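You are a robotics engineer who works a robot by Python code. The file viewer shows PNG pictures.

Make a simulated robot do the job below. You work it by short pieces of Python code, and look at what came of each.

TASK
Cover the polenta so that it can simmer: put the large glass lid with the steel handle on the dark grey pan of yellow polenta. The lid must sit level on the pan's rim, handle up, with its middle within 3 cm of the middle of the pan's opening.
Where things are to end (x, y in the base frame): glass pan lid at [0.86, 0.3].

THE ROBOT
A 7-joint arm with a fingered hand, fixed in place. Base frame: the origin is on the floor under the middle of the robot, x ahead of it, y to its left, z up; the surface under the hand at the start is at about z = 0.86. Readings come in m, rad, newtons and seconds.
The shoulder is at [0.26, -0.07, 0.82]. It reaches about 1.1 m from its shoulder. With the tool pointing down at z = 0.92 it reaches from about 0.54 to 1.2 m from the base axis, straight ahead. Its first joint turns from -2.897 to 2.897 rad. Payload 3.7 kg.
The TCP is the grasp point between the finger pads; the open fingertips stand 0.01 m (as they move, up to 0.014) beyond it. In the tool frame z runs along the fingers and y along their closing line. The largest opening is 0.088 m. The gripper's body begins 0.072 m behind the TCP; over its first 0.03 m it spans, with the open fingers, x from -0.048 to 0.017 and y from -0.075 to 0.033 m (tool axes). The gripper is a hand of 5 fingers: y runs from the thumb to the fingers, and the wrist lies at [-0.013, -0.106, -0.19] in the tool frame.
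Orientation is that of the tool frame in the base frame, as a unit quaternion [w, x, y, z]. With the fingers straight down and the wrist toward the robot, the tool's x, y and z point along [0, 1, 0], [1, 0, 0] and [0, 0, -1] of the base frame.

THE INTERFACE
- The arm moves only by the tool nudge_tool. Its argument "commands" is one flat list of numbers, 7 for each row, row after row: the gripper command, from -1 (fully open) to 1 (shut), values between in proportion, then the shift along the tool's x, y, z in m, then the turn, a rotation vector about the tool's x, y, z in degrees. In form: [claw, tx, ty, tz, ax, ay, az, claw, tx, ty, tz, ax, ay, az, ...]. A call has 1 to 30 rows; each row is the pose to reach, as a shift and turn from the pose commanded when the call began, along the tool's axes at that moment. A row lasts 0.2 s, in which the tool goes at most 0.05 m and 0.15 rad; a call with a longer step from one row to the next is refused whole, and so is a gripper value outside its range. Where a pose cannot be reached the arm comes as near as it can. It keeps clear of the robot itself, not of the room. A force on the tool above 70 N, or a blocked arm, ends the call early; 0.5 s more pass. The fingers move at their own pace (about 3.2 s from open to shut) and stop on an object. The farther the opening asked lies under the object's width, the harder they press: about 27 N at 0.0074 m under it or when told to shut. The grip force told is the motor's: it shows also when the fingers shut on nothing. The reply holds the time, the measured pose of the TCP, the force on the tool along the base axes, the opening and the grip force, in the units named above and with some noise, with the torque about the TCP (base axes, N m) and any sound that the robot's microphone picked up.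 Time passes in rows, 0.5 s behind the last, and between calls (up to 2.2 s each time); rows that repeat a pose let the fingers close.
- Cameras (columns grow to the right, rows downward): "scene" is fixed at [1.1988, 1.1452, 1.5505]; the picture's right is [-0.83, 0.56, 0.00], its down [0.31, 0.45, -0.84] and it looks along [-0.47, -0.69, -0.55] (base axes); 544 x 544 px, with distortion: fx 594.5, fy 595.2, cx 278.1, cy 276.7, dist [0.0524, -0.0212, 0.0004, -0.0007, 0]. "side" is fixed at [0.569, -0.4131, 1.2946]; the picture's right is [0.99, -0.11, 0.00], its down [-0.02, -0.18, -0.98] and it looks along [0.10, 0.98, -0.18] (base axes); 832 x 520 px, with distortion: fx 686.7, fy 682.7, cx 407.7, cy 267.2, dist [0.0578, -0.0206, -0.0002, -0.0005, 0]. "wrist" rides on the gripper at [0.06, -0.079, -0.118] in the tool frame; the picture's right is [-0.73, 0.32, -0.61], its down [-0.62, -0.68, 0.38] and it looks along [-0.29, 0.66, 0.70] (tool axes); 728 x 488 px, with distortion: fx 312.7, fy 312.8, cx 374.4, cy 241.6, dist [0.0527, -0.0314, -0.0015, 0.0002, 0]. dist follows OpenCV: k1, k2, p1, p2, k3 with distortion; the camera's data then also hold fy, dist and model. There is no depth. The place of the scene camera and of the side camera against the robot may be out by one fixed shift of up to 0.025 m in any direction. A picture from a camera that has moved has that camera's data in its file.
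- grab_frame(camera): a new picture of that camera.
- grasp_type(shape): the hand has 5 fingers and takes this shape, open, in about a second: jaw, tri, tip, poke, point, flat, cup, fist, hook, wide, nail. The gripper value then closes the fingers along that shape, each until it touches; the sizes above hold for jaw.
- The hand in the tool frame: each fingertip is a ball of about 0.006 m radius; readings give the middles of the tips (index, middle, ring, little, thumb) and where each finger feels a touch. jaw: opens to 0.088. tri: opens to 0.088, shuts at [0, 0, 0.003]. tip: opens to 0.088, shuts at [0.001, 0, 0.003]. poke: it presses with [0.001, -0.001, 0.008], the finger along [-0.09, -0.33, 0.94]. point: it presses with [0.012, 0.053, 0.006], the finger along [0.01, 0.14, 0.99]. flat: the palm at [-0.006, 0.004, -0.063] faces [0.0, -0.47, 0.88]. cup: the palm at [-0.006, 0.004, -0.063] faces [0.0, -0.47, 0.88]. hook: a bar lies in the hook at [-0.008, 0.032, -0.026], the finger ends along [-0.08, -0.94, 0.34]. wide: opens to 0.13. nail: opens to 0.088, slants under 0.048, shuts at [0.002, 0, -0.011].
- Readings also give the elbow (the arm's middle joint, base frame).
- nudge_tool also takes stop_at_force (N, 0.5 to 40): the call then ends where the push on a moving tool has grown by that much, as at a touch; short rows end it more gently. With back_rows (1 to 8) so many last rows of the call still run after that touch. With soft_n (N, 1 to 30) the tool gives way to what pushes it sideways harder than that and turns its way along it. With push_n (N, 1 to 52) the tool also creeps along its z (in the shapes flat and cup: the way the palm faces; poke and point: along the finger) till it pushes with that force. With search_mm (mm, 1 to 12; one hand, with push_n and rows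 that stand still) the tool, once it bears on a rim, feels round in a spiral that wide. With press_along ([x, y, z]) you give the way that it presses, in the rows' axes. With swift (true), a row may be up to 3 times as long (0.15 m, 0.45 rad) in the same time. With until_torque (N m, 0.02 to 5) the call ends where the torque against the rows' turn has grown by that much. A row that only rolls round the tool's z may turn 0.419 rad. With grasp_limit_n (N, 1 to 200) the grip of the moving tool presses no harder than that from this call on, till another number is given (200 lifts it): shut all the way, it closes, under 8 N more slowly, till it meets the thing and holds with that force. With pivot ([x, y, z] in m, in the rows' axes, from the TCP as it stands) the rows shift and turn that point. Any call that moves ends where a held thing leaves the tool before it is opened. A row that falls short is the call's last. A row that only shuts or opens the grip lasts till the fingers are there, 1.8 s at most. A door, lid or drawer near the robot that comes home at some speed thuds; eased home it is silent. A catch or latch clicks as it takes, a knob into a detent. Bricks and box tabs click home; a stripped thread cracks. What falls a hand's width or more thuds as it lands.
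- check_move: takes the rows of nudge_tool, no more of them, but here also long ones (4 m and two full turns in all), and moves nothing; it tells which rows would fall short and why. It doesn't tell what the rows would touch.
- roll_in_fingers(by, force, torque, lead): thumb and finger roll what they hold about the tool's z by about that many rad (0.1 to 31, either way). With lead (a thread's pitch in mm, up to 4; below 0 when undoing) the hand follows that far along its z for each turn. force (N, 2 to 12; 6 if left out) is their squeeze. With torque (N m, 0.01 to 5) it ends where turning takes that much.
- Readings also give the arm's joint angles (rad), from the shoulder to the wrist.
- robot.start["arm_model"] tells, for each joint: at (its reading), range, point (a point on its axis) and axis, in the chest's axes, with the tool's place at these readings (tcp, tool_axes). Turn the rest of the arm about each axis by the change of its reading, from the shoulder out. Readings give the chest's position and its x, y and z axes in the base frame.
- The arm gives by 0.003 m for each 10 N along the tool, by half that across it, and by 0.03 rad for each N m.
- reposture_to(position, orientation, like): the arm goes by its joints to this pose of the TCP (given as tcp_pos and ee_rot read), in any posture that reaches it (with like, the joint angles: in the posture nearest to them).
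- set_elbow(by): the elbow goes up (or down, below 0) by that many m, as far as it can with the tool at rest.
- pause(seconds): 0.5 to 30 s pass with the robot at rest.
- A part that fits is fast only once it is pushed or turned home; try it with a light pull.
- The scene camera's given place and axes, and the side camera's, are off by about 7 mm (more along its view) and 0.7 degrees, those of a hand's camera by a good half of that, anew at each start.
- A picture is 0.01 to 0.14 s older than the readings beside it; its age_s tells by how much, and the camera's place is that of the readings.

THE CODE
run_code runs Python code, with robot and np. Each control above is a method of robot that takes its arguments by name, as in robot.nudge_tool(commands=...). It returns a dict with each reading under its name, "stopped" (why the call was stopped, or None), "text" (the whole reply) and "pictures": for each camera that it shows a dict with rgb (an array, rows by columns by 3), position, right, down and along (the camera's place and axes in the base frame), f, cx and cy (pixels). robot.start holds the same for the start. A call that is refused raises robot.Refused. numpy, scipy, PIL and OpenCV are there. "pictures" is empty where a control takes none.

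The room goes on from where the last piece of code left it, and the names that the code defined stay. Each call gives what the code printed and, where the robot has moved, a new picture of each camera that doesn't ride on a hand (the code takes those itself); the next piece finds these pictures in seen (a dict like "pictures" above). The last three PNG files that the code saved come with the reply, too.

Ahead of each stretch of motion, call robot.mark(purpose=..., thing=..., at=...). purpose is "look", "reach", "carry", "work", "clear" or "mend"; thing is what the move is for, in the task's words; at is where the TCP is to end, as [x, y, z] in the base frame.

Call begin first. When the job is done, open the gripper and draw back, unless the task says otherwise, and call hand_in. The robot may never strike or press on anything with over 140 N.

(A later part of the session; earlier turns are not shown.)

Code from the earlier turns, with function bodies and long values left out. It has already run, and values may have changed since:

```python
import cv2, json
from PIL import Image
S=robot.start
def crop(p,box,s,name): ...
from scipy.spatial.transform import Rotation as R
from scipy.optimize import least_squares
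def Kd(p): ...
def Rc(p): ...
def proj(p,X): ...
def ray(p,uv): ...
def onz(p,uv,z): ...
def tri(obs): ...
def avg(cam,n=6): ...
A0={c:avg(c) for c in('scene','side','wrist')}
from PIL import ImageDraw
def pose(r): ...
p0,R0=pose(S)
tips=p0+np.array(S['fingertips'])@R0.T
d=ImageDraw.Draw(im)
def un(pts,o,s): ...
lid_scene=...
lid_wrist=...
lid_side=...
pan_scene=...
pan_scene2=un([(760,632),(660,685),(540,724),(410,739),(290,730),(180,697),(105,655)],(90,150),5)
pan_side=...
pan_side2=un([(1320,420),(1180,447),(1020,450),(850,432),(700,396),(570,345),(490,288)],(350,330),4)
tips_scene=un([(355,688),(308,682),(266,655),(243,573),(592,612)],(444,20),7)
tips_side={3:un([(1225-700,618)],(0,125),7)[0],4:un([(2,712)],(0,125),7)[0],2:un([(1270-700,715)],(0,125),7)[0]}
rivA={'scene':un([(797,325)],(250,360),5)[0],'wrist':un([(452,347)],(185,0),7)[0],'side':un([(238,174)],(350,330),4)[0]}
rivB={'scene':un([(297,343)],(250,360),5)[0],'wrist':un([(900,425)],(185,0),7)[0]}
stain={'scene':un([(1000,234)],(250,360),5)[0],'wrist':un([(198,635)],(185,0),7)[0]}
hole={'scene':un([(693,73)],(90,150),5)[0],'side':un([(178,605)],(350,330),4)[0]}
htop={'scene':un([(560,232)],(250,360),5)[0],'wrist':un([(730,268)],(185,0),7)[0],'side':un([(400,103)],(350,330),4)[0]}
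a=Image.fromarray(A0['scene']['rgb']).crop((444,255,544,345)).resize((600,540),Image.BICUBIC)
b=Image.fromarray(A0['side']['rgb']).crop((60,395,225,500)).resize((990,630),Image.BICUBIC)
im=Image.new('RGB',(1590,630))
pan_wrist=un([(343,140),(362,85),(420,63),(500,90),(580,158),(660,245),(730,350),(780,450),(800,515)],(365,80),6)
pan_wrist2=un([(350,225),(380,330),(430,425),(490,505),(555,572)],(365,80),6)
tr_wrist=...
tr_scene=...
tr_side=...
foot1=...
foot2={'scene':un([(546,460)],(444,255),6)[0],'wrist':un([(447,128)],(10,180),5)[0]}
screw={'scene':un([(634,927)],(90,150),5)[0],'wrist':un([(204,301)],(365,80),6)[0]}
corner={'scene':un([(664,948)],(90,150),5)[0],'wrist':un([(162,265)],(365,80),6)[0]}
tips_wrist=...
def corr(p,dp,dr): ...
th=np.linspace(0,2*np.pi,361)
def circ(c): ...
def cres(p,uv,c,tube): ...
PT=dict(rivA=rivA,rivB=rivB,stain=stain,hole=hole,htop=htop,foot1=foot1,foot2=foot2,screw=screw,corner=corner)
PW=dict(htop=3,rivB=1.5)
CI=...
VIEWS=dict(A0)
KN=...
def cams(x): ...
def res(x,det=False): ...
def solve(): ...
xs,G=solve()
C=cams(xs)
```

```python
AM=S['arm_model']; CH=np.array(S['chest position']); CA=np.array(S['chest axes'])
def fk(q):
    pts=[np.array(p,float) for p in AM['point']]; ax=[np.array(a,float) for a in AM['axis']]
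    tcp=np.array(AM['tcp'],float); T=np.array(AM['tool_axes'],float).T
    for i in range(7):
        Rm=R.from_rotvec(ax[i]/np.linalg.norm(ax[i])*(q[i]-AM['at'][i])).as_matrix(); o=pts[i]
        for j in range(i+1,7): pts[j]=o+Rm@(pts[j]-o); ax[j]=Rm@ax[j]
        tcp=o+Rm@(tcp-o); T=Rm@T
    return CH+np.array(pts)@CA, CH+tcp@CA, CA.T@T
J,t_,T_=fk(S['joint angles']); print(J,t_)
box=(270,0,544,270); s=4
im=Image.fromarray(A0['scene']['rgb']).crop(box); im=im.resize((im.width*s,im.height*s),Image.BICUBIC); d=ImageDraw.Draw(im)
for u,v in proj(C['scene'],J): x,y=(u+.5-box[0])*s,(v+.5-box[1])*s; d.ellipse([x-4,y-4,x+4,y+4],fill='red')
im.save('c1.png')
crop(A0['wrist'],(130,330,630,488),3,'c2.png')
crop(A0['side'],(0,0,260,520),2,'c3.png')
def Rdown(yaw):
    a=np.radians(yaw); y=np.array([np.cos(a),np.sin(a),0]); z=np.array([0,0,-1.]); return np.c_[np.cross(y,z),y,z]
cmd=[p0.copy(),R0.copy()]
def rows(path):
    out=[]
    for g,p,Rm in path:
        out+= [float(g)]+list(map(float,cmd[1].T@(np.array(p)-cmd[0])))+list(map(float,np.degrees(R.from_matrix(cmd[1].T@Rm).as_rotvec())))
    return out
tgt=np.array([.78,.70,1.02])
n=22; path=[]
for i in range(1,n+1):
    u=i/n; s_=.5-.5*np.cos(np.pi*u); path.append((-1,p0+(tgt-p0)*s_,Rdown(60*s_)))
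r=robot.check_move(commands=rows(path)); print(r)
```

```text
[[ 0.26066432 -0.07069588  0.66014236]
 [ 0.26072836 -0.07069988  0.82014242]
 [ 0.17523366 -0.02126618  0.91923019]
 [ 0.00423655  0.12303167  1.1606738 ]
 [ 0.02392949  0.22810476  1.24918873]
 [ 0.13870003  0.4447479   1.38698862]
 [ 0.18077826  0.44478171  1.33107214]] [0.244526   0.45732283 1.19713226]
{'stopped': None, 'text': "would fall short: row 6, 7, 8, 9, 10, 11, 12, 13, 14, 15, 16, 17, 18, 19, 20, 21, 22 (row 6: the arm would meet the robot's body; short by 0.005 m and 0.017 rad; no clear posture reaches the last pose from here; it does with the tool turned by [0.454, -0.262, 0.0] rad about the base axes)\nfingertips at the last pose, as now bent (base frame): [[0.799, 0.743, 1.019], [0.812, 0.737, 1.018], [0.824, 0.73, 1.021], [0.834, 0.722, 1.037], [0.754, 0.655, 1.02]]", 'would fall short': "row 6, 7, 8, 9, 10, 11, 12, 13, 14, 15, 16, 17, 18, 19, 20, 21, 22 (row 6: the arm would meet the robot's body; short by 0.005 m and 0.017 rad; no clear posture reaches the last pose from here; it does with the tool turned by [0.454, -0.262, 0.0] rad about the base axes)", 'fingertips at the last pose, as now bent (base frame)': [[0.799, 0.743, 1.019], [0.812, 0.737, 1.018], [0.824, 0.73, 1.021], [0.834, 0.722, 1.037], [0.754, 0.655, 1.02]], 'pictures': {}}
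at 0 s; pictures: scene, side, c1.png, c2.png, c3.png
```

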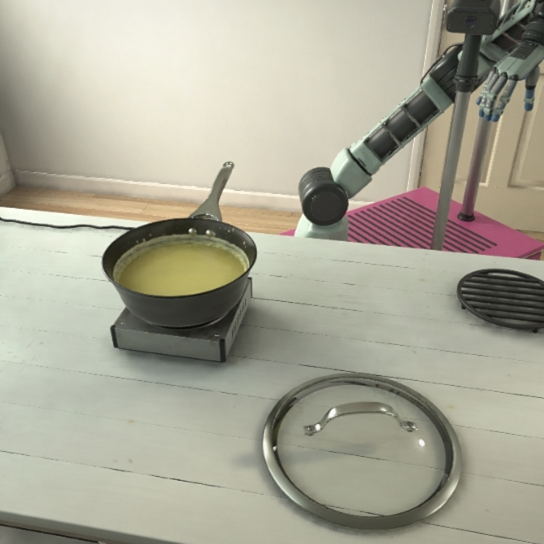

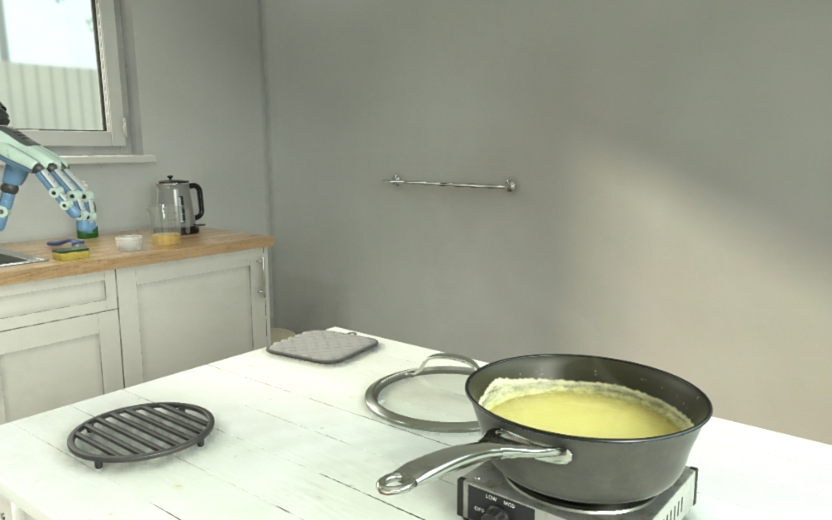

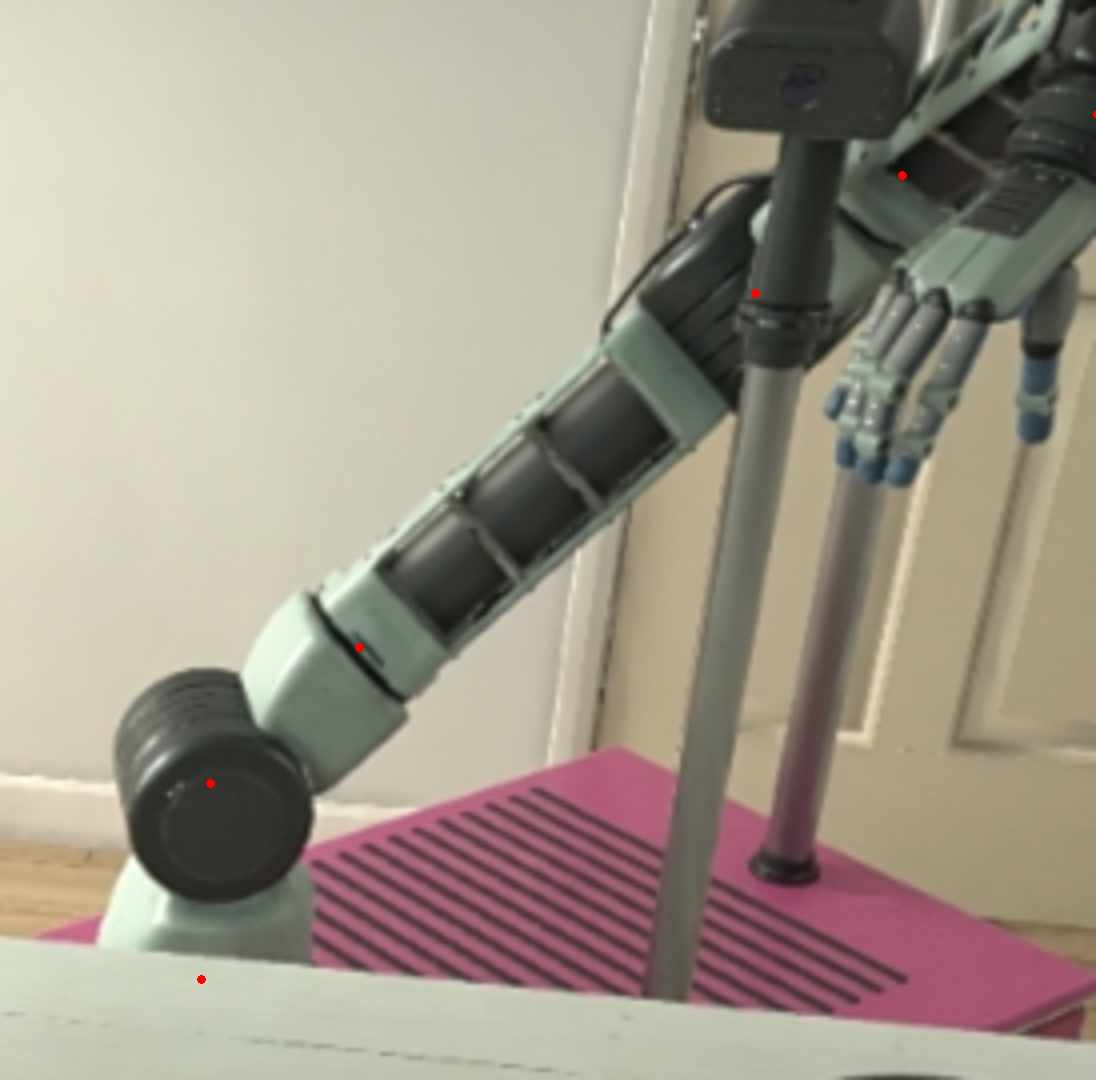

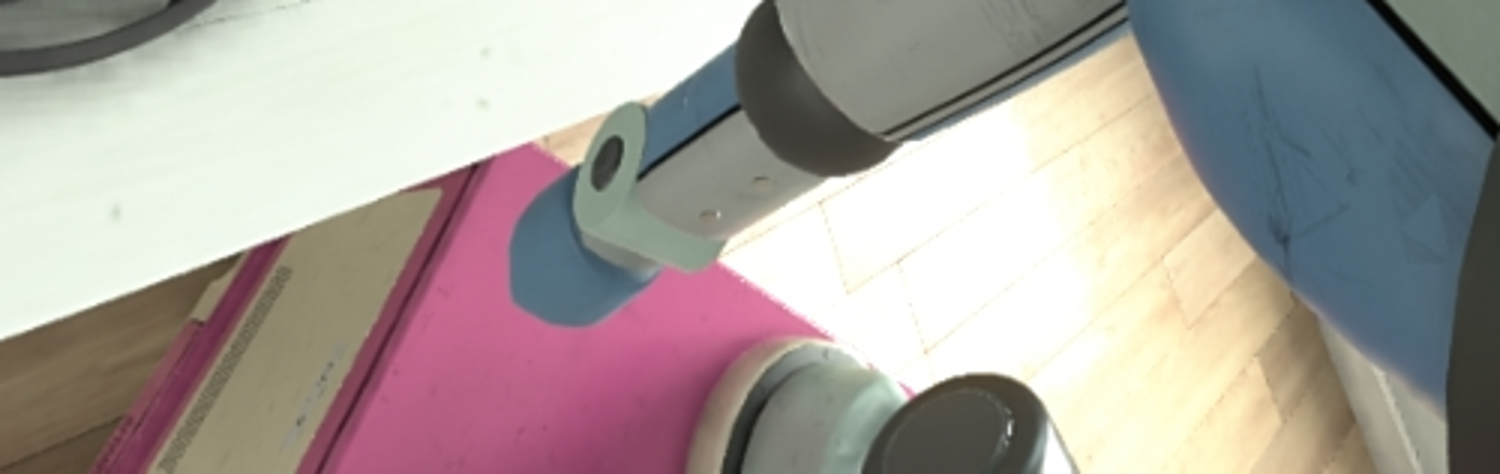

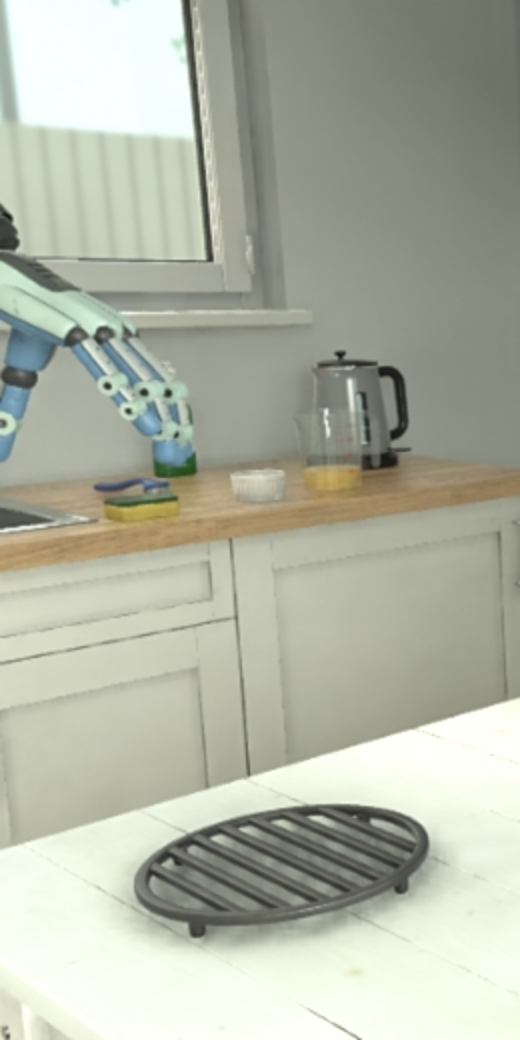

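```python
def chk(path):
    r=robot.check_move(commands=rows(path)); return r['text'].split('\n')[0]
import re
def short(t): return re.sub(r'row (\d+)(, \d+)+',r'row \1..',t)
for name,dv in dict(px=[.3,0,0],my=[0,-.3,0],pz=[0,0,.3],myz=[0,-.2,.2],mxy=[-.1,-.3,0],myz2=[0,-.15,.24],mxyz=[-.08,-.15,.24]).items():
    print(name,short(chk([(-1,p0+np.array(dv)*i/30,R0) for i in range(1,31)])))
for uv in [(437,249),(465,82),(470,22)]:
    v=ray(C['scene'],uv)[0]
    print(uv,[ (C['scene']['position']+v*(y-C['scene']['position'][1])/v[1]).round(3) for y in(.35,.3,.25,.2)])
print(tri([(C['wrist'],un([(533,143)],(130,330),3)[0]),(C['wrist'],(0,0))])[0])
for z in(.6,.66): print(z,onz(C['wrist'],un([(533,143),(325,470),(830,335)],(130,330),3),z),onz(C['scene'],un([(618,748),(1095,975),(785,868),(50,935)],(270,0),4),z))
```

```text
px would fall short: row 9.. (row 9: the arm would meet the robot's body; short by 0.012 m and 0.0 rad; another posture of the arm reaches the last pose)
my would fall short: row 9.. (row 9: the arm would meet the robot's body; short by 0.01 m and 0.0 rad; no clear posture reaches the last pose from here; it does with the tool turned by [0.192, 0.192, 0.0] rad about the base axes)
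pz would fall short: row 6.. (row 6: the arm would meet the robot's body; short by 0.01 m and 0.0 rad; no clear posture reaches the last pose from here)
myz would fall short: row 11.. (row 11: the arm would meet the robot's body; short by 0.009 m and 0.0 rad; no clear posture reaches the last pose from here; it does with the tool turned by [0.262, 0.0, 0.0] rad about the base axes)
mxy would fall short: row 9.. (row 9: the arm would meet the robot's body; short by 0.008 m and 0.0 rad; another posture of the arm reaches the last pose)
myz2 would fall short: row 11.. (row 11: the arm would meet the robot's body; short by 0.007 m and 0.0 rad; no clear posture reaches the last pose from here; it does with the tool turned by [0.367, -0.367, 0.0] rad about the base axes)
mxyz would fall short: row 17.. (row 17: joint 6 at its end (1 is at the shoulder); short by 0.009 m and 0.0 rad; no clear posture reaches the last pose from here)
(437, 249) [array([0.248, 0.35 , 0.846]), array([0.186, 0.3  , 0.802]), array([0.124, 0.25 , 0.757]), array([0.063, 0.2  , 0.713])]
(465, 82) [array([0.252, 0.35 , 1.227]), array([0.191, 0.3  , 1.206]), array([0.129, 0.25 , 1.186]), array([0.068, 0.2  , 1.165])]
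(470, 22) [array([0.268, 0.35 , 1.337]), array([0.207, 0.3  , 1.323]), array([0.147, 0.25 , 1.31 ]), array([0.087, 0.2  , 1.296])]
[0.16621272 0.51988337 1.31225058]
0.6 [[ 0.37521518  0.22850621  0.6       ]
 [ 0.16026541  0.25770797  0.6       ]
 [ 0.37424964 -0.09538378  0.6       ]] [[-0.39734866 -0.28410291  0.6       ]
 [-0.398529    0.23333743  0.6       ]
 [-0.33812458 -0.02806817  0.6       ]
 [ 0.25536322 -0.27962236  0.6       ]]
0.66 [[ 0.35760881  0.25305182  0.66      ]
 [ 0.16076641  0.27979363  0.66      ]
 [ 0.3567246  -0.04355367  0.66      ]] [[-0.29511978 -0.19416151  0.66      ]
 [-0.29622551  0.29057132  0.66      ]
 [-0.23963927  0.04568923  0.66      ]
 [ 0.31633405 -0.18996417  0.66      ]]
at 0 s; pictures: scene, side
```

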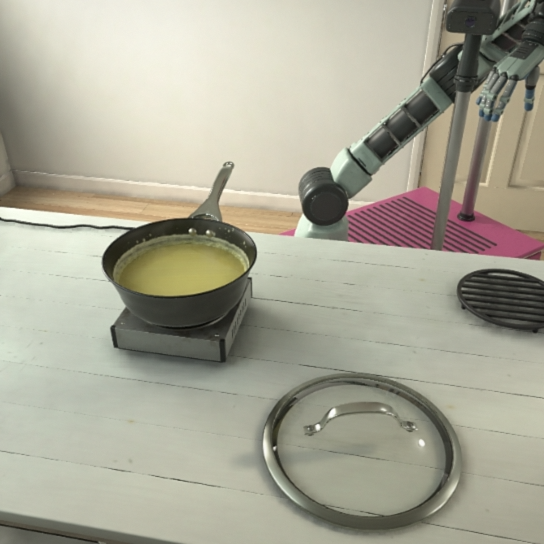

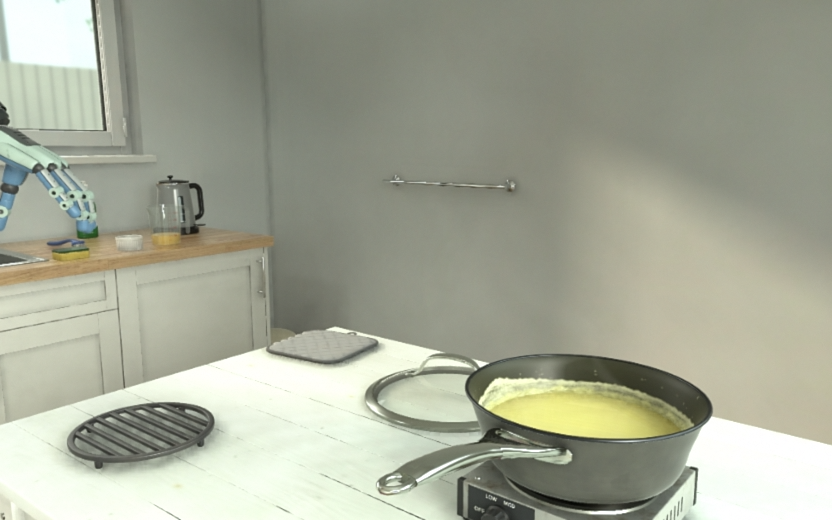

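```python
from scipy.interpolate import CubicSpline, PchipInterpolator
def Rt(yaw,pitch):
    a=np.radians(yaw); return R.from_rotvec(np.array([np.sin(a),-np.cos(a),0])*np.radians(pitch)).as_matrix()@Rdown(yaw)
WO=np.array([-.013,-.106,-.19]); SH=J[1]
def bez(P,u):
    P=[np.array(p,float) for p in P]
    while len(P)>1: P=[a+(b-a)*u for a,b in zip(P[:-1],P[1:])]
    return P[0]
def retime(f,n,ramp=(3,4),vmax=.048,wmax=.14):
    us=np.linspace(0,1,400); Q=[f(u) for u in us]
    ds=[max(np.linalg.norm(b[1]-a[1])/vmax,R.from_matrix(a[2].T@b[2]).magnitude()/wmax) for a,b in zip(Q[:-1],Q[1:])]
    s=np.r_[0,np.cumsum(ds)]
    k=np.arange(1,n+1); v=np.minimum(1,np.minimum(k/(ramp[0]+.0),(n+1-k)/(ramp[1]+.0))); c=np.cumsum(v)/v.sum()*s[-1]
    return [f(float(np.interp(x,s,us))) for x in c], s[-1]/v.sum()
hd=G['rivB']-G['rivA']; YAW=np.degrees(np.arctan2(hd[1],hd[0]))+90; print(YAW)
ey=np.array([np.cos(np.radians(YAW)),np.sin(np.radians(YAW)),0])
PIT=12
pre=np.array([.781,.700,1.0])-ey*.02; Rpre=Rt(YAW,PIT); print(np.linalg.norm(pre+Rpre@WO-SH))
W0=p0+R0@WO; W4=pre+Rpre@WO
def mk(h,yy,pm,back=.0):
    P=[W0,[.07-back,yy+.03,h],[.15,yy-.06,h+.08],[.48,yy+.06,h-.06],W4]
    def f(u):
        Rm=Rt(bez([0,35,YAW,YAW,YAW],u),bez([0,pm*.8,pm*1.5,pm*.7,PIT],u)); return (-1+.6*np.clip((u-.5)/.4,0,1),bez(P,u)-Rm@WO,Rm)
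    return f
for h in(1.5,1.55,1.6):
  for yy in(.3,.24):
    for pm in(25,):
        f=mk(h,yy,pm); path,sp=retime(f,30)
        Ws=np.array([p+Rm@WO for g,p,Rm in path])
        print(h,yy,pm,round(sp,2),Ws[np.argmax(Ws[:,2])].round(2),np.linalg.norm(Ws-SH,axis=1).max().round(3),short(chk(path)))
```

```text
60.03116595514184
0.8417535395187077
1.5 0.3 25 0.72 [0.2  0.32 1.49] 0.842 would fall short: row 7.. (row 7: the arm would meet the robot's body; short by 0.011 m and 0.052 rad; another posture of the arm reaches the last pose)
1.5 0.24 25 0.73 [0.17 0.28 1.49] 0.842 would fall short: row 6.. (row 6: the arm would meet the robot's body; short by 0.022 m and 0.105 rad; another posture of the arm reaches the last pose)
1.55 0.3 25 0.74 [0.22 0.32 1.54] 0.842 would fall short: row 6.. (row 6: the arm would meet the robot's body; short by 0.008 m and 0.035 rad; another posture of the arm reaches the last pose)
1.55 0.24 25 0.75 [0.18 0.28 1.54] 0.842 would fall short: row 5.. (row 5: the arm would meet the robot's body; short by 0.007 m and 0.035 rad; another posture of the arm reaches the last pose)
1.6 0.3 25 0.76 [0.18 0.33 1.58] 0.859 would fall short: row 5.. (row 5: the arm would meet the robot's body; short by 0.021 m and 0.07 rad; another posture of the arm reaches the last pose)
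1.6 0.24 25 0.78 [0.18 0.27 1.58] 0.842 would fall short: row 5.. (row 5: the arm would meet the robot's body; short by 0.024 m and 0.07 rad; another posture of the arm reaches the last pose)
at 0 s; pictures: scene, side
```

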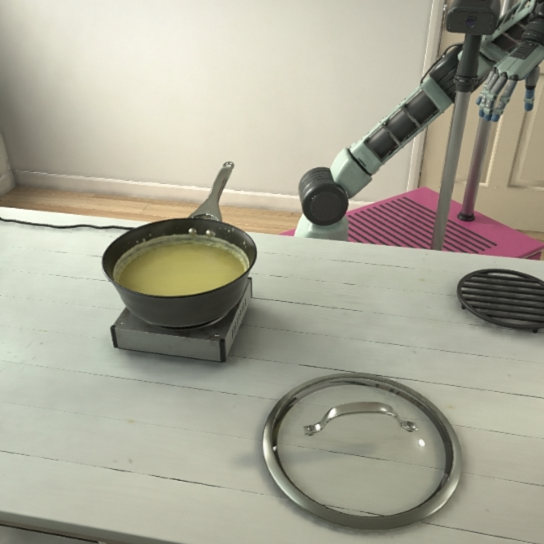

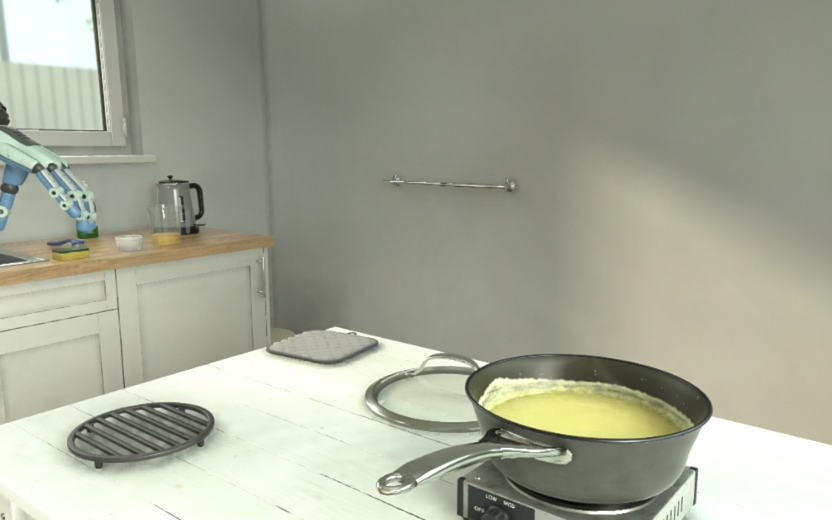

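```python
import time
def fk2(q):
    pts=np.array(AM['point'],float); ax=np.array(AM['axis'],float); ax/=np.linalg.norm(ax,axis=1)[:,None]
    tcp=np.array(AM['tcp'],float); T=np.array(AM['tool_axes'],float).T
    for i in range(7):
        Rm=cv2.Rodrigues(ax[i]*(q[i]-AM['at'][i]))[0]; o=pts[i].copy()
        pts[i+1:]=o+(pts[i+1:]-o)@Rm.T; ax[i+1:]=ax[i+1:]@Rm.T; tcp=o+Rm@(tcp-o); T=Rm@T
    return CH+pts@CA, ax@CA, CH+tcp@CA, CA.T@T
q0=np.array(AM['at']); off=R0.T@(p0-fk2(q0)[2])
def ik(q,p,Rm):
    q=q.copy()
    for it in range(12):
        P,A,t,T=fk2(q); t=t+T@off
        e=np.r_[p-t,cv2.Rodrigues(Rm@T.T)[0].ravel()]
        if np.abs(e).max()<2e-4:break
        Jm=np.r_[np.cross(A,t-P).T,A.T]; q+=Jm.T@np.linalg.solve(Jm@Jm.T+1e-4*np.eye(6),e)
    return q
def first(t):
    m=re.search(r'\(row (\d+): ([^;]*)',t); return (int(m.group(1)),m.group(2)) if m else (None,t)
t0=time.time(); LOG=[]
def probe(name,path):
    k,why=first(chk(path)); q=q0.copy(); Q=[]
    for g,p,Rm in path[:k]: q=ik(q,p,Rm); Q.append(q)
    P=fk2(q)[0]; LOG.append((k,why,Q)); print(name,k,why[:36],'elb',P[3].round(3),'j5',P[4].round(3),'wr',P[5].round(3),q.round(2))
for dv in([.3,0,0],[0,-.3,0],[0,0,.3],[0,-.2,.2],[-.1,-.3,0],[0,-.15,.24],[-.3,0,0],[-.2,-.2,.1],[-.1,-.2,.2],[-.15,-.3,.15],[-.1,-.35,.2],[-.05,-.35,.2]):
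    for pit in(0,45):
        probe((dv,pit),[(-1,W0+np.array(dv)*i/30-Rt(pit*i/30,pit*i/30)@WO,Rt(pit*i/30,pit*i/30)) for i in range(1,31)])
print(time.time()-t0)
```

```text
([0.3, 0, 0], 0) 9 the arm would meet the robot's body elb [0.041 0.14  1.176] j5 [0.079 0.242 1.261] wr [0.228 0.445 1.387] [ 0.63 -0.73  1.25  1.23  0.28  1.61  0.81]
([0.3, 0, 0], 45) 8 the arm would meet the robot's body elb [0.038 0.136 1.176] j5 [0.074 0.239 1.262] wr [0.219 0.445 1.387] [ 0.62 -0.73  1.25  1.23  0.23  1.37  0.67]
([0, -0.3, 0], 0) 9 the arm would meet the robot's body elb [-0.032  0.047  1.166] j5 [0.001 0.148 1.255] wr [0.138 0.355 1.387] [ 0.27 -0.78  1.01  1.43  0.22  1.65  0.83]
([0, -0.3, 0], 45) 9 the arm would meet the robot's body elb [-0.03   0.044  1.169] j5 [0.003 0.146 1.257] wr [0.139 0.355 1.387] [ 0.26 -0.77  1.02  1.43  0.16  1.37  0.67]
([0, 0, 0.3], 0) 6 the arm would meet the robot's body elb [0.046 0.142 1.178] j5 [0.051 0.238 1.278] wr [0.138 0.445 1.447] [ 0.65 -0.72  1.26  0.95  0.29  1.87  0.88]
([0, 0, 0.3], 45) 6 the arm would meet the robot's body elb [0.046 0.142 1.178] j5 [0.051 0.238 1.278] wr [0.139 0.445 1.447] [ 0.65 -0.72  1.26  0.95  0.24  1.68  0.75]
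([0, -0.2, 0.2], 0) 11 the arm would meet the robot's body elb [0.017 0.08  1.19 ] j5 [0.032 0.172 1.293] wr [0.138 0.372 1.46 ] [ 0.42 -0.7   1.09  1.13  0.2   1.82  0.82]
([0, -0.2, 0.2], 45) 12 the arm would meet the robot's body elb [0.021 0.073 1.196] j5 [0.036 0.164 1.299] wr [0.139 0.365 1.467] [ 0.41 -0.68  1.09  1.13  0.14  1.45  0.61]
([-0.1, -0.3, 0], 0) 9 the arm would meet the robot's body elb [-0.042  0.041  1.159] j5 [-0.016  0.143  1.25 ] wr [0.108 0.355 1.387] [ 0.24 -0.81  1.01  1.41  0.23  1.69  0.86]
([-0.1, -0.3, 0], 45) 12 the arm would meet the robot's body elb [-0.051  0.011  1.159] j5 [-0.025  0.113  1.251] wr [0.099 0.325 1.387] [ 0.15 -0.81  0.96  1.47  0.14  1.31  0.65]
([0, -0.15, 0.24], 0) 11 the arm would meet the robot's body elb [0.036 0.102 1.193] j5 [0.045 0.192 1.298] wr [0.138 0.39  1.475] [ 0.52 -0.68  1.15  1.02  0.22  1.88  0.83]
([0, -0.15, 0.24], 45) 11 the arm would meet the robot's body elb [0.038 0.099 1.195] j5 [0.046 0.19  1.3  ] wr [0.139 0.39  1.475] [ 0.51 -0.67  1.16  1.02  0.17  1.52  0.63]
([-0.3, 0, 0], 0) 22 joint 6 at its end (1 is at the shou elb [-0.036  0.125  1.125] j5 [-0.076  0.22   1.218] wr [-0.082  0.445  1.387] [ 0.47 -0.89  1.26  0.83  0.41  2.08  1.16]
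([-0.3, 0, 0], 45) None every row is in reach elb [-0.015  0.165  1.116] j5 [-0.087  0.243  1.205] wr [-0.161  0.445  1.387] [ 0.6  -0.91  1.29  0.48  0.28  1.34  0.79]
([-0.2, -0.2, 0.1], 0) 15 the arm would meet the robot's body elb [-0.037  0.04   1.164] j5 [-0.037  0.135  1.266] wr [0.038 0.345 1.437] [ 0.25 -0.79  1.02  1.19  0.22  1.9   0.91]
([-0.2, -0.2, 0.1], 45) None every row is in reach elb [-0.044 -0.027  1.173] j5 [-0.073  0.049  1.285] wr [-0.061  0.245  1.487] [ 0.03 -0.77  0.94  1.05  0.12  1.14  0.53]
([-0.1, -0.2, 0.2], 0) 21 joint 6 at its end (1 is at the shou elb [0.02  0.048 1.204] j5 [0.011 0.123 1.32 ] wr [0.068 0.305 1.527] [ 0.33 -0.65  1.    0.94  0.15  2.05  0.82]
([-0.1, -0.2, 0.2], 45) None every row is in reach elb [0.062 0.03  1.232] j5 [0.031 0.085 1.355] wr [0.039 0.245 1.587] [ 0.3  -0.53  1.08  0.68  0.13  1.26  0.41]
([-0.15, -0.3, 0.15], 0) 11 the arm would meet the robot's body elb [-0.026  0.037  1.174] j5 [-0.015  0.13   1.276] wr [0.083 0.335 1.442] [ 0.24 -0.76  0.99  1.25  0.19  1.84  0.85]
([-0.15, -0.3, 0.15], 45) None every row is in reach elb [-0.02  -0.091  1.194] j5 [-0.039 -0.028  1.317] wr [-0.011  0.145  1.537] [-0.17 -0.71  0.72  1.09  0.09  1.17  0.41]
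([-0.1, -0.35, 0.2], 0) 13 the arm would meet the robot's body elb [-0.018  0.015  1.186] j5 [-0.005  0.101  1.294] wr [0.095 0.293 1.474] [ 0.19 -0.73  0.9   1.24  0.15  1.87  0.8 ]
([-0.1, -0.35, 0.2], 45) None every row is in reach elb [ 0.02  -0.101  1.221] j5 [ 0.005 -0.052  1.35 ] wr [0.039 0.095 1.587] [-0.22 -0.62  0.62  0.99  0.09  1.23  0.31]
([-0.05, -0.35, 0.2], 0) 8 the arm would meet the robot's body elb [-0.009  0.055  1.182] j5 [0.011 0.149 1.282] wr [0.125 0.352 1.44 ] [ 0.32 -0.73  1.02  1.25  0.2   1.78  0.83]
([-0.05, -0.35, 0.2], 45) 9 the arm would meet the robot's body elb [-0.008  0.044  1.186] j5 [0.012 0.138 1.287] wr [0.124 0.34  1.447] [ 0.28 -0.72  1.    1.26  0.13  1.5   0.65]
11.82097339630127
at 0 s; pictures: scene, side
```

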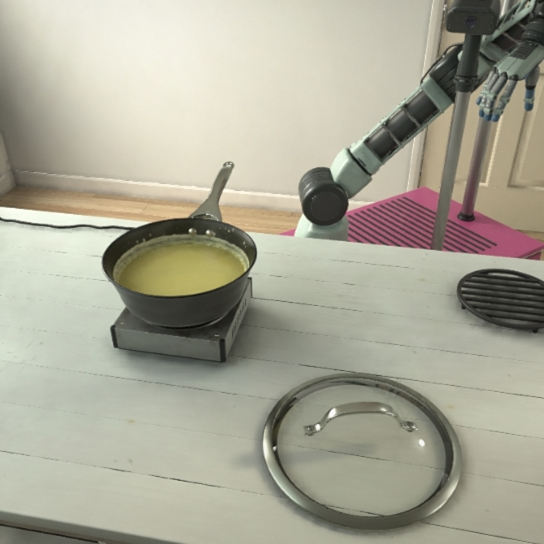

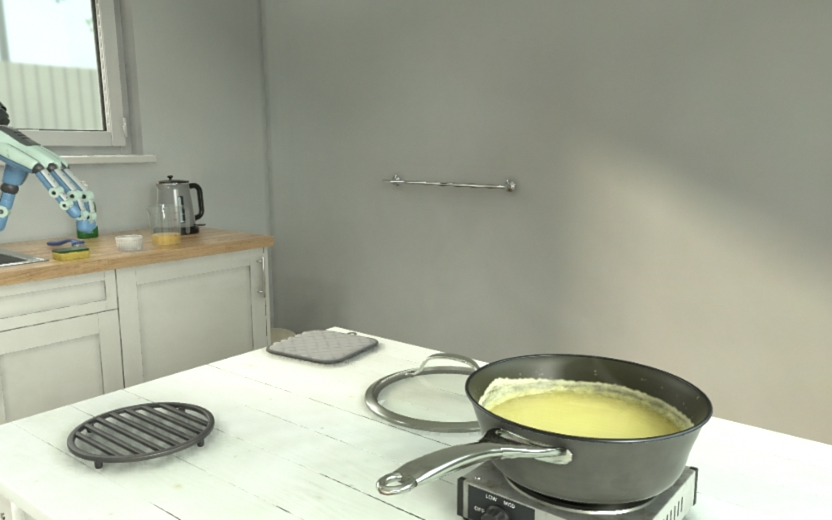

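```python
def mk2(Wp,yaws,pits,dW=np.zeros(3)):
    Wp=np.array([W0]+[np.array(w)+dW for w in Wp]+[W4]); s=np.r_[0,np.cumsum(np.linalg.norm(np.diff(Wp,axis=0),axis=1))]; s/=s[-1]
    cs=CubicSpline(s,Wp,bc_type='natural'); fy=PchipInterpolator(s,[0]+yaws+[YAW]); fp=PchipInterpolator(s,[0]+pits+[PIT])
    def f(u):
        Rm=Rt(float(fy(u)),float(fp(u))); return (-1+.6*np.clip((u-.5)/.4,0,1),cs(u)-Rm@WO,Rm)
    return f
CAND={}
for y2 in(.24,.2,.15,.1):
  for h in(1.54,1.58):
    for pm in(30,45):
        Wp=[[.07,.33,1.49],[.09,y2,h],[.27,y2-.02,h-.01],[.52,.34,1.42]]
        args=(Wp,[12,22,35,52],[pm*.65,pm,pm*.9,22])
        f=mk2(*args); path,sp=retime(f,30); CAND[(y2,h,pm)]=args
        k,why=first(chk(path))
        print(y2,h,pm,round(sp,2),k,why, (path[k-1][1]+path[k-1][2]@WO).round(3) if k else '')
```

```text
0.24 1.54 30 0.84 None every row is in reach 
0.24 1.54 45 0.87 None every row is in reach 
0.24 1.58 30 0.88 None every row is in reach 
0.24 1.58 45 0.93 None every row is in reach 
0.2 1.54 30 0.88 None every row is in reach 
0.2 1.54 45 0.91 None every row is in reach 
0.2 1.58 30 0.91 None every row is in reach 
0.2 1.58 45 0.96 None every row is in reach 
0.15 1.54 30 0.94 None every row is in reach 
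0.15 1.54 45 0.97 None every row is in reach 
0.15 1.58 30 0.97 None every row is in reach 
0.15 1.58 45 1.01 None every row is in reach 
0.1 1.54 30 1.01 None every row is in reach 
0.1 1.54 45 1.03 None every row is in reach 
0.1 1.58 30 1.03 None every row is in reach 
0.1 1.58 45 1.07 None every row is in reach
at 0 s; pictures: scene, side
```

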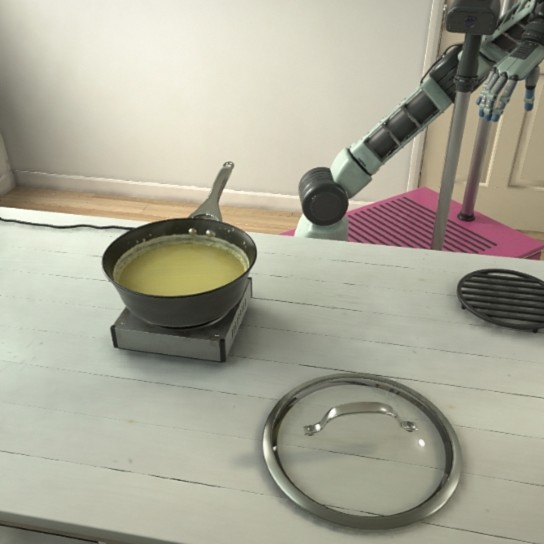

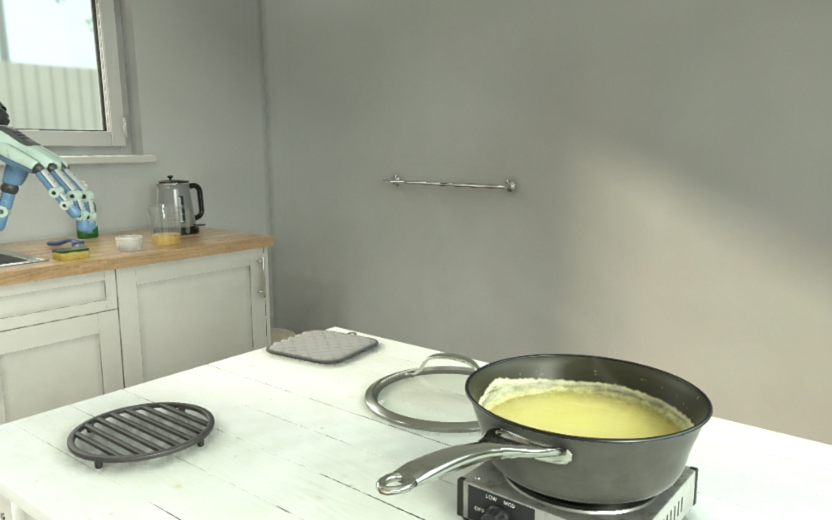

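```python
for key in[(.24,1.54,30),(.24,1.54,45)]:
  for dW in([.015,0,0],[0,0,-.02],[0,.02,0],[0,-.02,0],[.02,0,-.02],[0,.03,-.03]):
    path,sp=retime(mk2(*CAND[key],np.array(dW)),30); print(key,dW,first(chk(path)))
path,sp=retime(mk2(*CAND[(.24,1.54,30)]),30); q=q0.copy()
for i,(g,p,Rm) in enumerate(path):
    q=ik(q,p,Rm); P=fk2(q)[0]
    if i%2: print(i,p.round(3),'elb',P[3].round(3),'wr',P[5].round(3),q.round(2))
print(onz(C['scene'],[(0,207),(280,234),(540,260)],.86))
```

```text
(0.24, 1.54, 30) [0.015, 0, 0] (None, 'every row is in reach')
(0.24, 1.54, 30) [0, 0, -0.02] (None, 'every row is in reach')
(0.24, 1.54, 30) [0, 0.02, 0] (None, 'every row is in reach')
(0.24, 1.54, 30) [0, -0.02, 0] (None, 'every row is in reach')
(0.24, 1.54, 30) [0.02, 0, -0.02] (None, 'every row is in reach')
(0.24, 1.54, 30) [0, 0.03, -0.03] (None, 'every row is in reach')
(0.24, 1.54, 45) [0.015, 0, 0] (None, 'every row is in reach')
(0.24, 1.54, 45) [0, 0, -0.02] (None, 'every row is in reach')
(0.24, 1.54, 45) [0, 0.02, 0] (None, 'every row is in reach')
(0.24, 1.54, 45) [0, -0.02, 0] (None, 'every row is in reach')
(0.24, 1.54, 45) [0.02, 0, -0.02] (None, 'every row is in reach')
(0.24, 1.54, 45) [0, 0.03, -0.03] (None, 'every row is in reach')
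1 [0.238 0.441 1.231] elb [-0.001  0.108  1.165] wr [0.117 0.421 1.412] [ 0.48 -0.77  1.16  1.16  0.23  1.71  0.84]
3 [0.227 0.404 1.301] elb [-0.004  0.076  1.178] wr [0.082 0.368 1.461] [ 0.39 -0.74  1.06  1.09  0.13  1.67  0.73]
5 [0.231 0.362 1.37 ] elb [0.    0.039 1.193] wr [0.069 0.305 1.505] [ 0.28 -0.7   0.95  1.05  0.05  1.58  0.62]
7 [0.261 0.32  1.43 ] elb [ 0.015 -0.008  1.214] wr [0.094 0.234 1.542] [ 0.13 -0.63  0.83  1.06  0.    1.41  0.49]
9 [0.338 0.313 1.429] elb [ 0.054 -0.04   1.239] wr [0.186 0.208 1.546] [ 0.01 -0.52  0.75  1.17  0.02  1.25  0.37]
11 [0.413 0.335 1.408] elb [ 0.099 -0.044  1.259] wr [0.273 0.218 1.53 ] [-0.01 -0.42  0.76  1.23  0.02  1.12  0.29]
13 [0.481 0.369 1.382] elb [ 0.156 -0.039  1.275] wr [0.355 0.242 1.508] [ 0.   -0.29  0.83  1.26  0.01  1.    0.23]
15 [0.54  0.412 1.349] elb [ 0.229 -0.034  1.286] wr [0.429 0.275 1.479] [ 0.05 -0.12  1.    1.25 -0.1   0.9   0.22]
17 [0.591 0.458 1.307] elb [ 0.332 -0.031  1.281] wr [0.493 0.316 1.442] [-0.01  0.12  1.18  1.23 -0.43  0.86  0.34]
19 [0.635 0.504 1.258] elb [ 0.405 -0.005  1.261] wr [0.547 0.36  1.398] [-0.18  0.3   1.13  1.19 -0.62  0.85  0.39]
21 [0.672 0.549 1.202] elb [0.456 0.03  1.234] wr [0.594 0.405 1.348] [-0.31  0.44  1.07  1.15 -0.72  0.82  0.39]
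23 [0.705 0.592 1.142] elb [0.496 0.069 1.2  ] wr [0.634 0.45  1.293] [-0.4   0.57  1.02  1.09 -0.79  0.8   0.37]
25 [0.734 0.633 1.08 ] elb [0.528 0.112 1.159] wr [0.67  0.495 1.237] [-0.49  0.71  0.98  1.   -0.83  0.8   0.33]
27 [0.76  0.668 1.024] elb [0.547 0.154 1.114] wr [0.7   0.534 1.187] [-0.57  0.84  0.95  0.88 -0.86  0.82  0.28]
29 [0.771 0.683 1.   ] elb [0.553 0.174 1.092] wr [0.713 0.551 1.165] [-0.61  0.9   0.94  0.81 -0.87  0.83  0.25]
[[ 1.04224996 -0.39844395  0.86      ]
 [ 0.52560179  0.10931513  0.86      ]
 [ 0.11429502  0.52366276  0.86      ]]
at 0 s; pictures: scene, side
```

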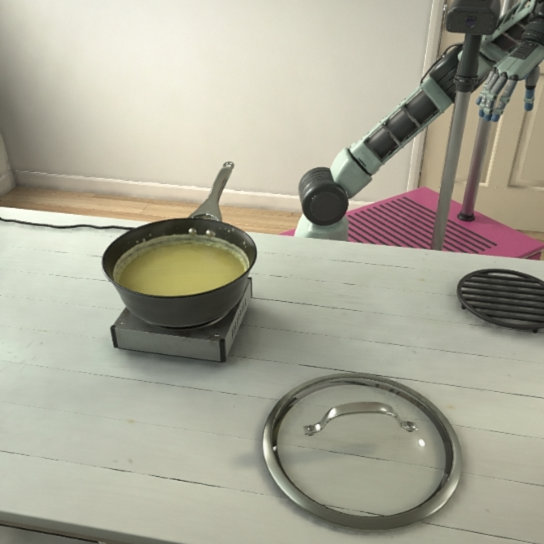

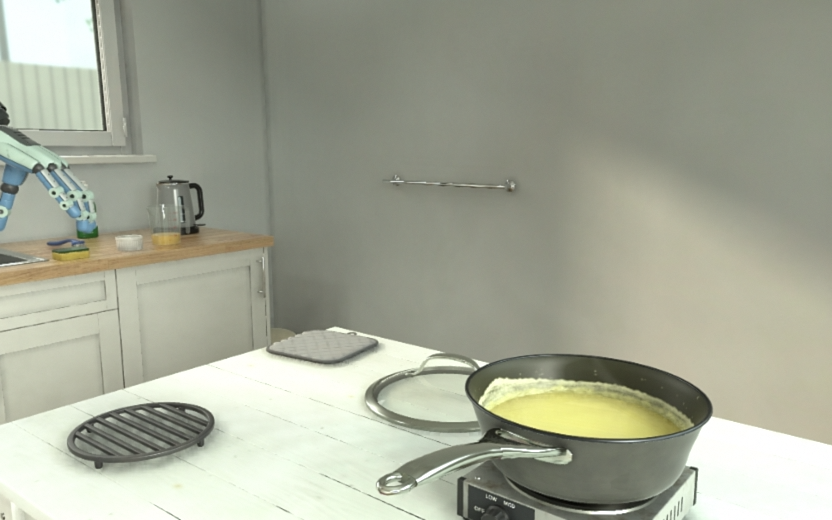

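```python
HP=np.array([[.62,.053,1.046],[.66,.094,1.05],[.70,.135,1.04],[.76,.196,1.01]]); HP=np.r_[HP,circ(G['pan'])[::15]]
def segd(a,b,X):
    t=np.clip((X-a)@(b-a)/((b-a)@(b-a)),0,1); return np.linalg.norm(X-a-t[:,None]*(b-a),axis=1).min()
def clr(q):
    P=fk2(q)[0]; return min(segd(P[1],P[3],HP),segd(P[3],P[4],HP),segd(P[4],P[5],HP))
V={}
for name,args in dict(a=CAND[(.24,1.54,30)],
   b=([[.07,.33,1.49],[.10,.25,1.545],[.26,.26,1.54],[.50,.39,1.41]],[12,22,38,54],[20,30,28,22]),
   c=([[.075,.335,1.49],[.11,.26,1.55],[.26,.29,1.545],[.50,.42,1.41]],[12,22,38,54],[20,30,28,22]),
   d=([[.07,.33,1.49],[.10,.25,1.545],[.26,.24,1.51],[.47,.35,1.36]],[12,22,38,54],[20,30,28,22])).items():
    V[name]=args; path,sp=retime(mk2(*args),30); q=q0.copy(); c=[]
    for g,p,Rm in path: q=ik(q,p,Rm); c.append(clr(q))
    print(name,round(sp,2),min(c).round(3),fk2(q)[0][3].round(3),q.round(2),first(chk(path)),first(chk(retime(mk2(*args,np.array([.01,.01,-.02])),30)[0])))
```

```text
a 0.84 0.134 [0.553 0.174 1.092] [-0.61  0.9   0.94  0.81 -0.87  0.83  0.25] (None, 'every row is in reach') (None, 'every row is in reach')
b 0.82 0.213 [0.417 0.265 1.107] [ 1.93 -0.84  2.43  0.81  0.85  0.82 -0.46] (None, 'every row is in reach') (None, 'every row is in reach')
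c 0.81 0.213 [0.415 0.267 1.106] [ 1.92 -0.85  2.41  0.81  0.87  0.83 -0.46] (None, 'every row is in reach') (None, 'every row is in reach')
d 0.8 0.128 [0.558 0.173 1.088] [-0.59  0.91  0.99  0.81 -0.93  0.85  0.27] (None, 'every row is in reach') (None, 'every row is in reach')
at 0 s; pictures: scene, side
```

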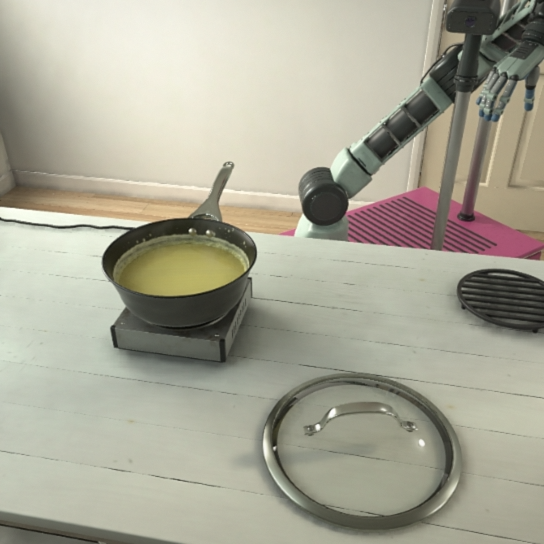

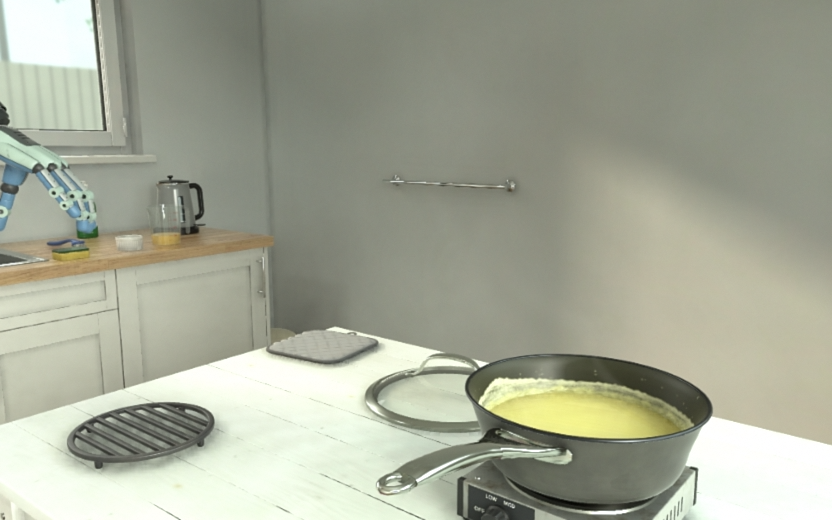

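```python
def go(path,**kw):
    r=robot.nudge_tool(commands=rows(path),**kw)
    if r['stopped']: cmd[0],cmd[1]=pose(r)
    else: cmd[0],cmd[1]=np.array(path[-1][1],float),path[-1][2].copy()
    print(r['text']); p,Rm=pose(r); print('err',(p-cmd[0]).round(4),np.degrees(R.from_matrix(Rm@cmd[1].T).as_rotvec()).round(2),'stopped',r['stopped'])
    return r
path,sp=retime(mk2(*V['a']),30)
robot.mark(purpose='reach',thing='glass pan lid',at=[.781,.700,.922])
r1=go(path[:20])
q=np.array(r1['joint angles']); c=[]
for g,p,Rm in path[20:]: q=ik(q,p,Rm); c.append(clr(q))
print('clear',min(c),fk2(q)[0][3])
if not r1['stopped'] and min(c)>.12 and fk2(q)[0][3][2]>1.05 and np.linalg.norm(pose(r1)[0]-cmd[0])<.01:
    r2=go(path[20:])
    A1={c:avg(c,4) for c in('scene','side','wrist')}
    crop(A1['wrist'],(0,0,728,488),2,'w1.png')
```

```text
t: 5.3
tcp_pos: [0.6345, 0.5033, 1.2585]
ee_rot: [0.056, 0.31, 0.933, 0.176]
contact_force: [0.3, -0.1, 0.6]
torque: [-0.03, 0.05, -0.03]
width: 0.0753
grasp_force: 0.0
shape: jaw
fingertips: [[0.0053, 0.0434, 0.0032], [-0.0088, 0.0428, 0.0031], [-0.0224, 0.0438, -0.0001], [-0.0365, 0.0425, -0.013], [0.0, -0.0441, 0.0032]]
joint angles: [-0.206, 0.274, 1.079, 1.203, -0.569, 0.829, 0.374]
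elbow: [0.3953, -0.004, 1.2644]
joints allow a turn about the tool's z of: [1.571, -1.571]
chest position: [0.2615, -0.0005, 0.8195]
chest axes: [[1.0, 0.0, -0.001], [0.0, 1.0, -0.0003], [0.001, 0.0003, 1.0]]
err [-0.0008 -0.0008  0.0006] [ 0.29  0.11 -0.03] stopped None
clear 0.1383554553175828 [0.54914814 0.17493444 1.09540768]
t: 7.8
tcp_pos: [0.7692, 0.6803, 0.9979]
ee_rot: [0.024, 0.256, 0.961, 0.1]
contact_force: [0.1, 0.7, 0.2]
torque: [-0.01, 0.0, 0.0]
width: 0.0628
grasp_force: 0.0
shape: jaw
fingertips: [[0.0048, 0.0359, 0.0035], [-0.0097, 0.0357, 0.0031], [-0.0227, 0.037, 0.0001], [-0.0364, 0.0387, -0.0108], [-0.0001, -0.0375, 0.0022]]
joint angles: [-0.613, 0.873, 0.887, 0.833, -0.817, 0.806, 0.244]
elbow: [0.5469, 0.1723, 1.0985]
joints allow a turn about the tool's z of: [1.047, -0.698]
chest position: [0.2612, 0.0008, 0.8187]
chest axes: [[1.0, 0.0, -0.0012], [0.0, 1.0, -0.0008], [0.0012, 0.0008, 1.0]]
err [-0.0018 -0.0024 -0.0021] [-0.03  0.35  0.17] stopped None
at 8 s; pictures: scene, side, w1.png
```

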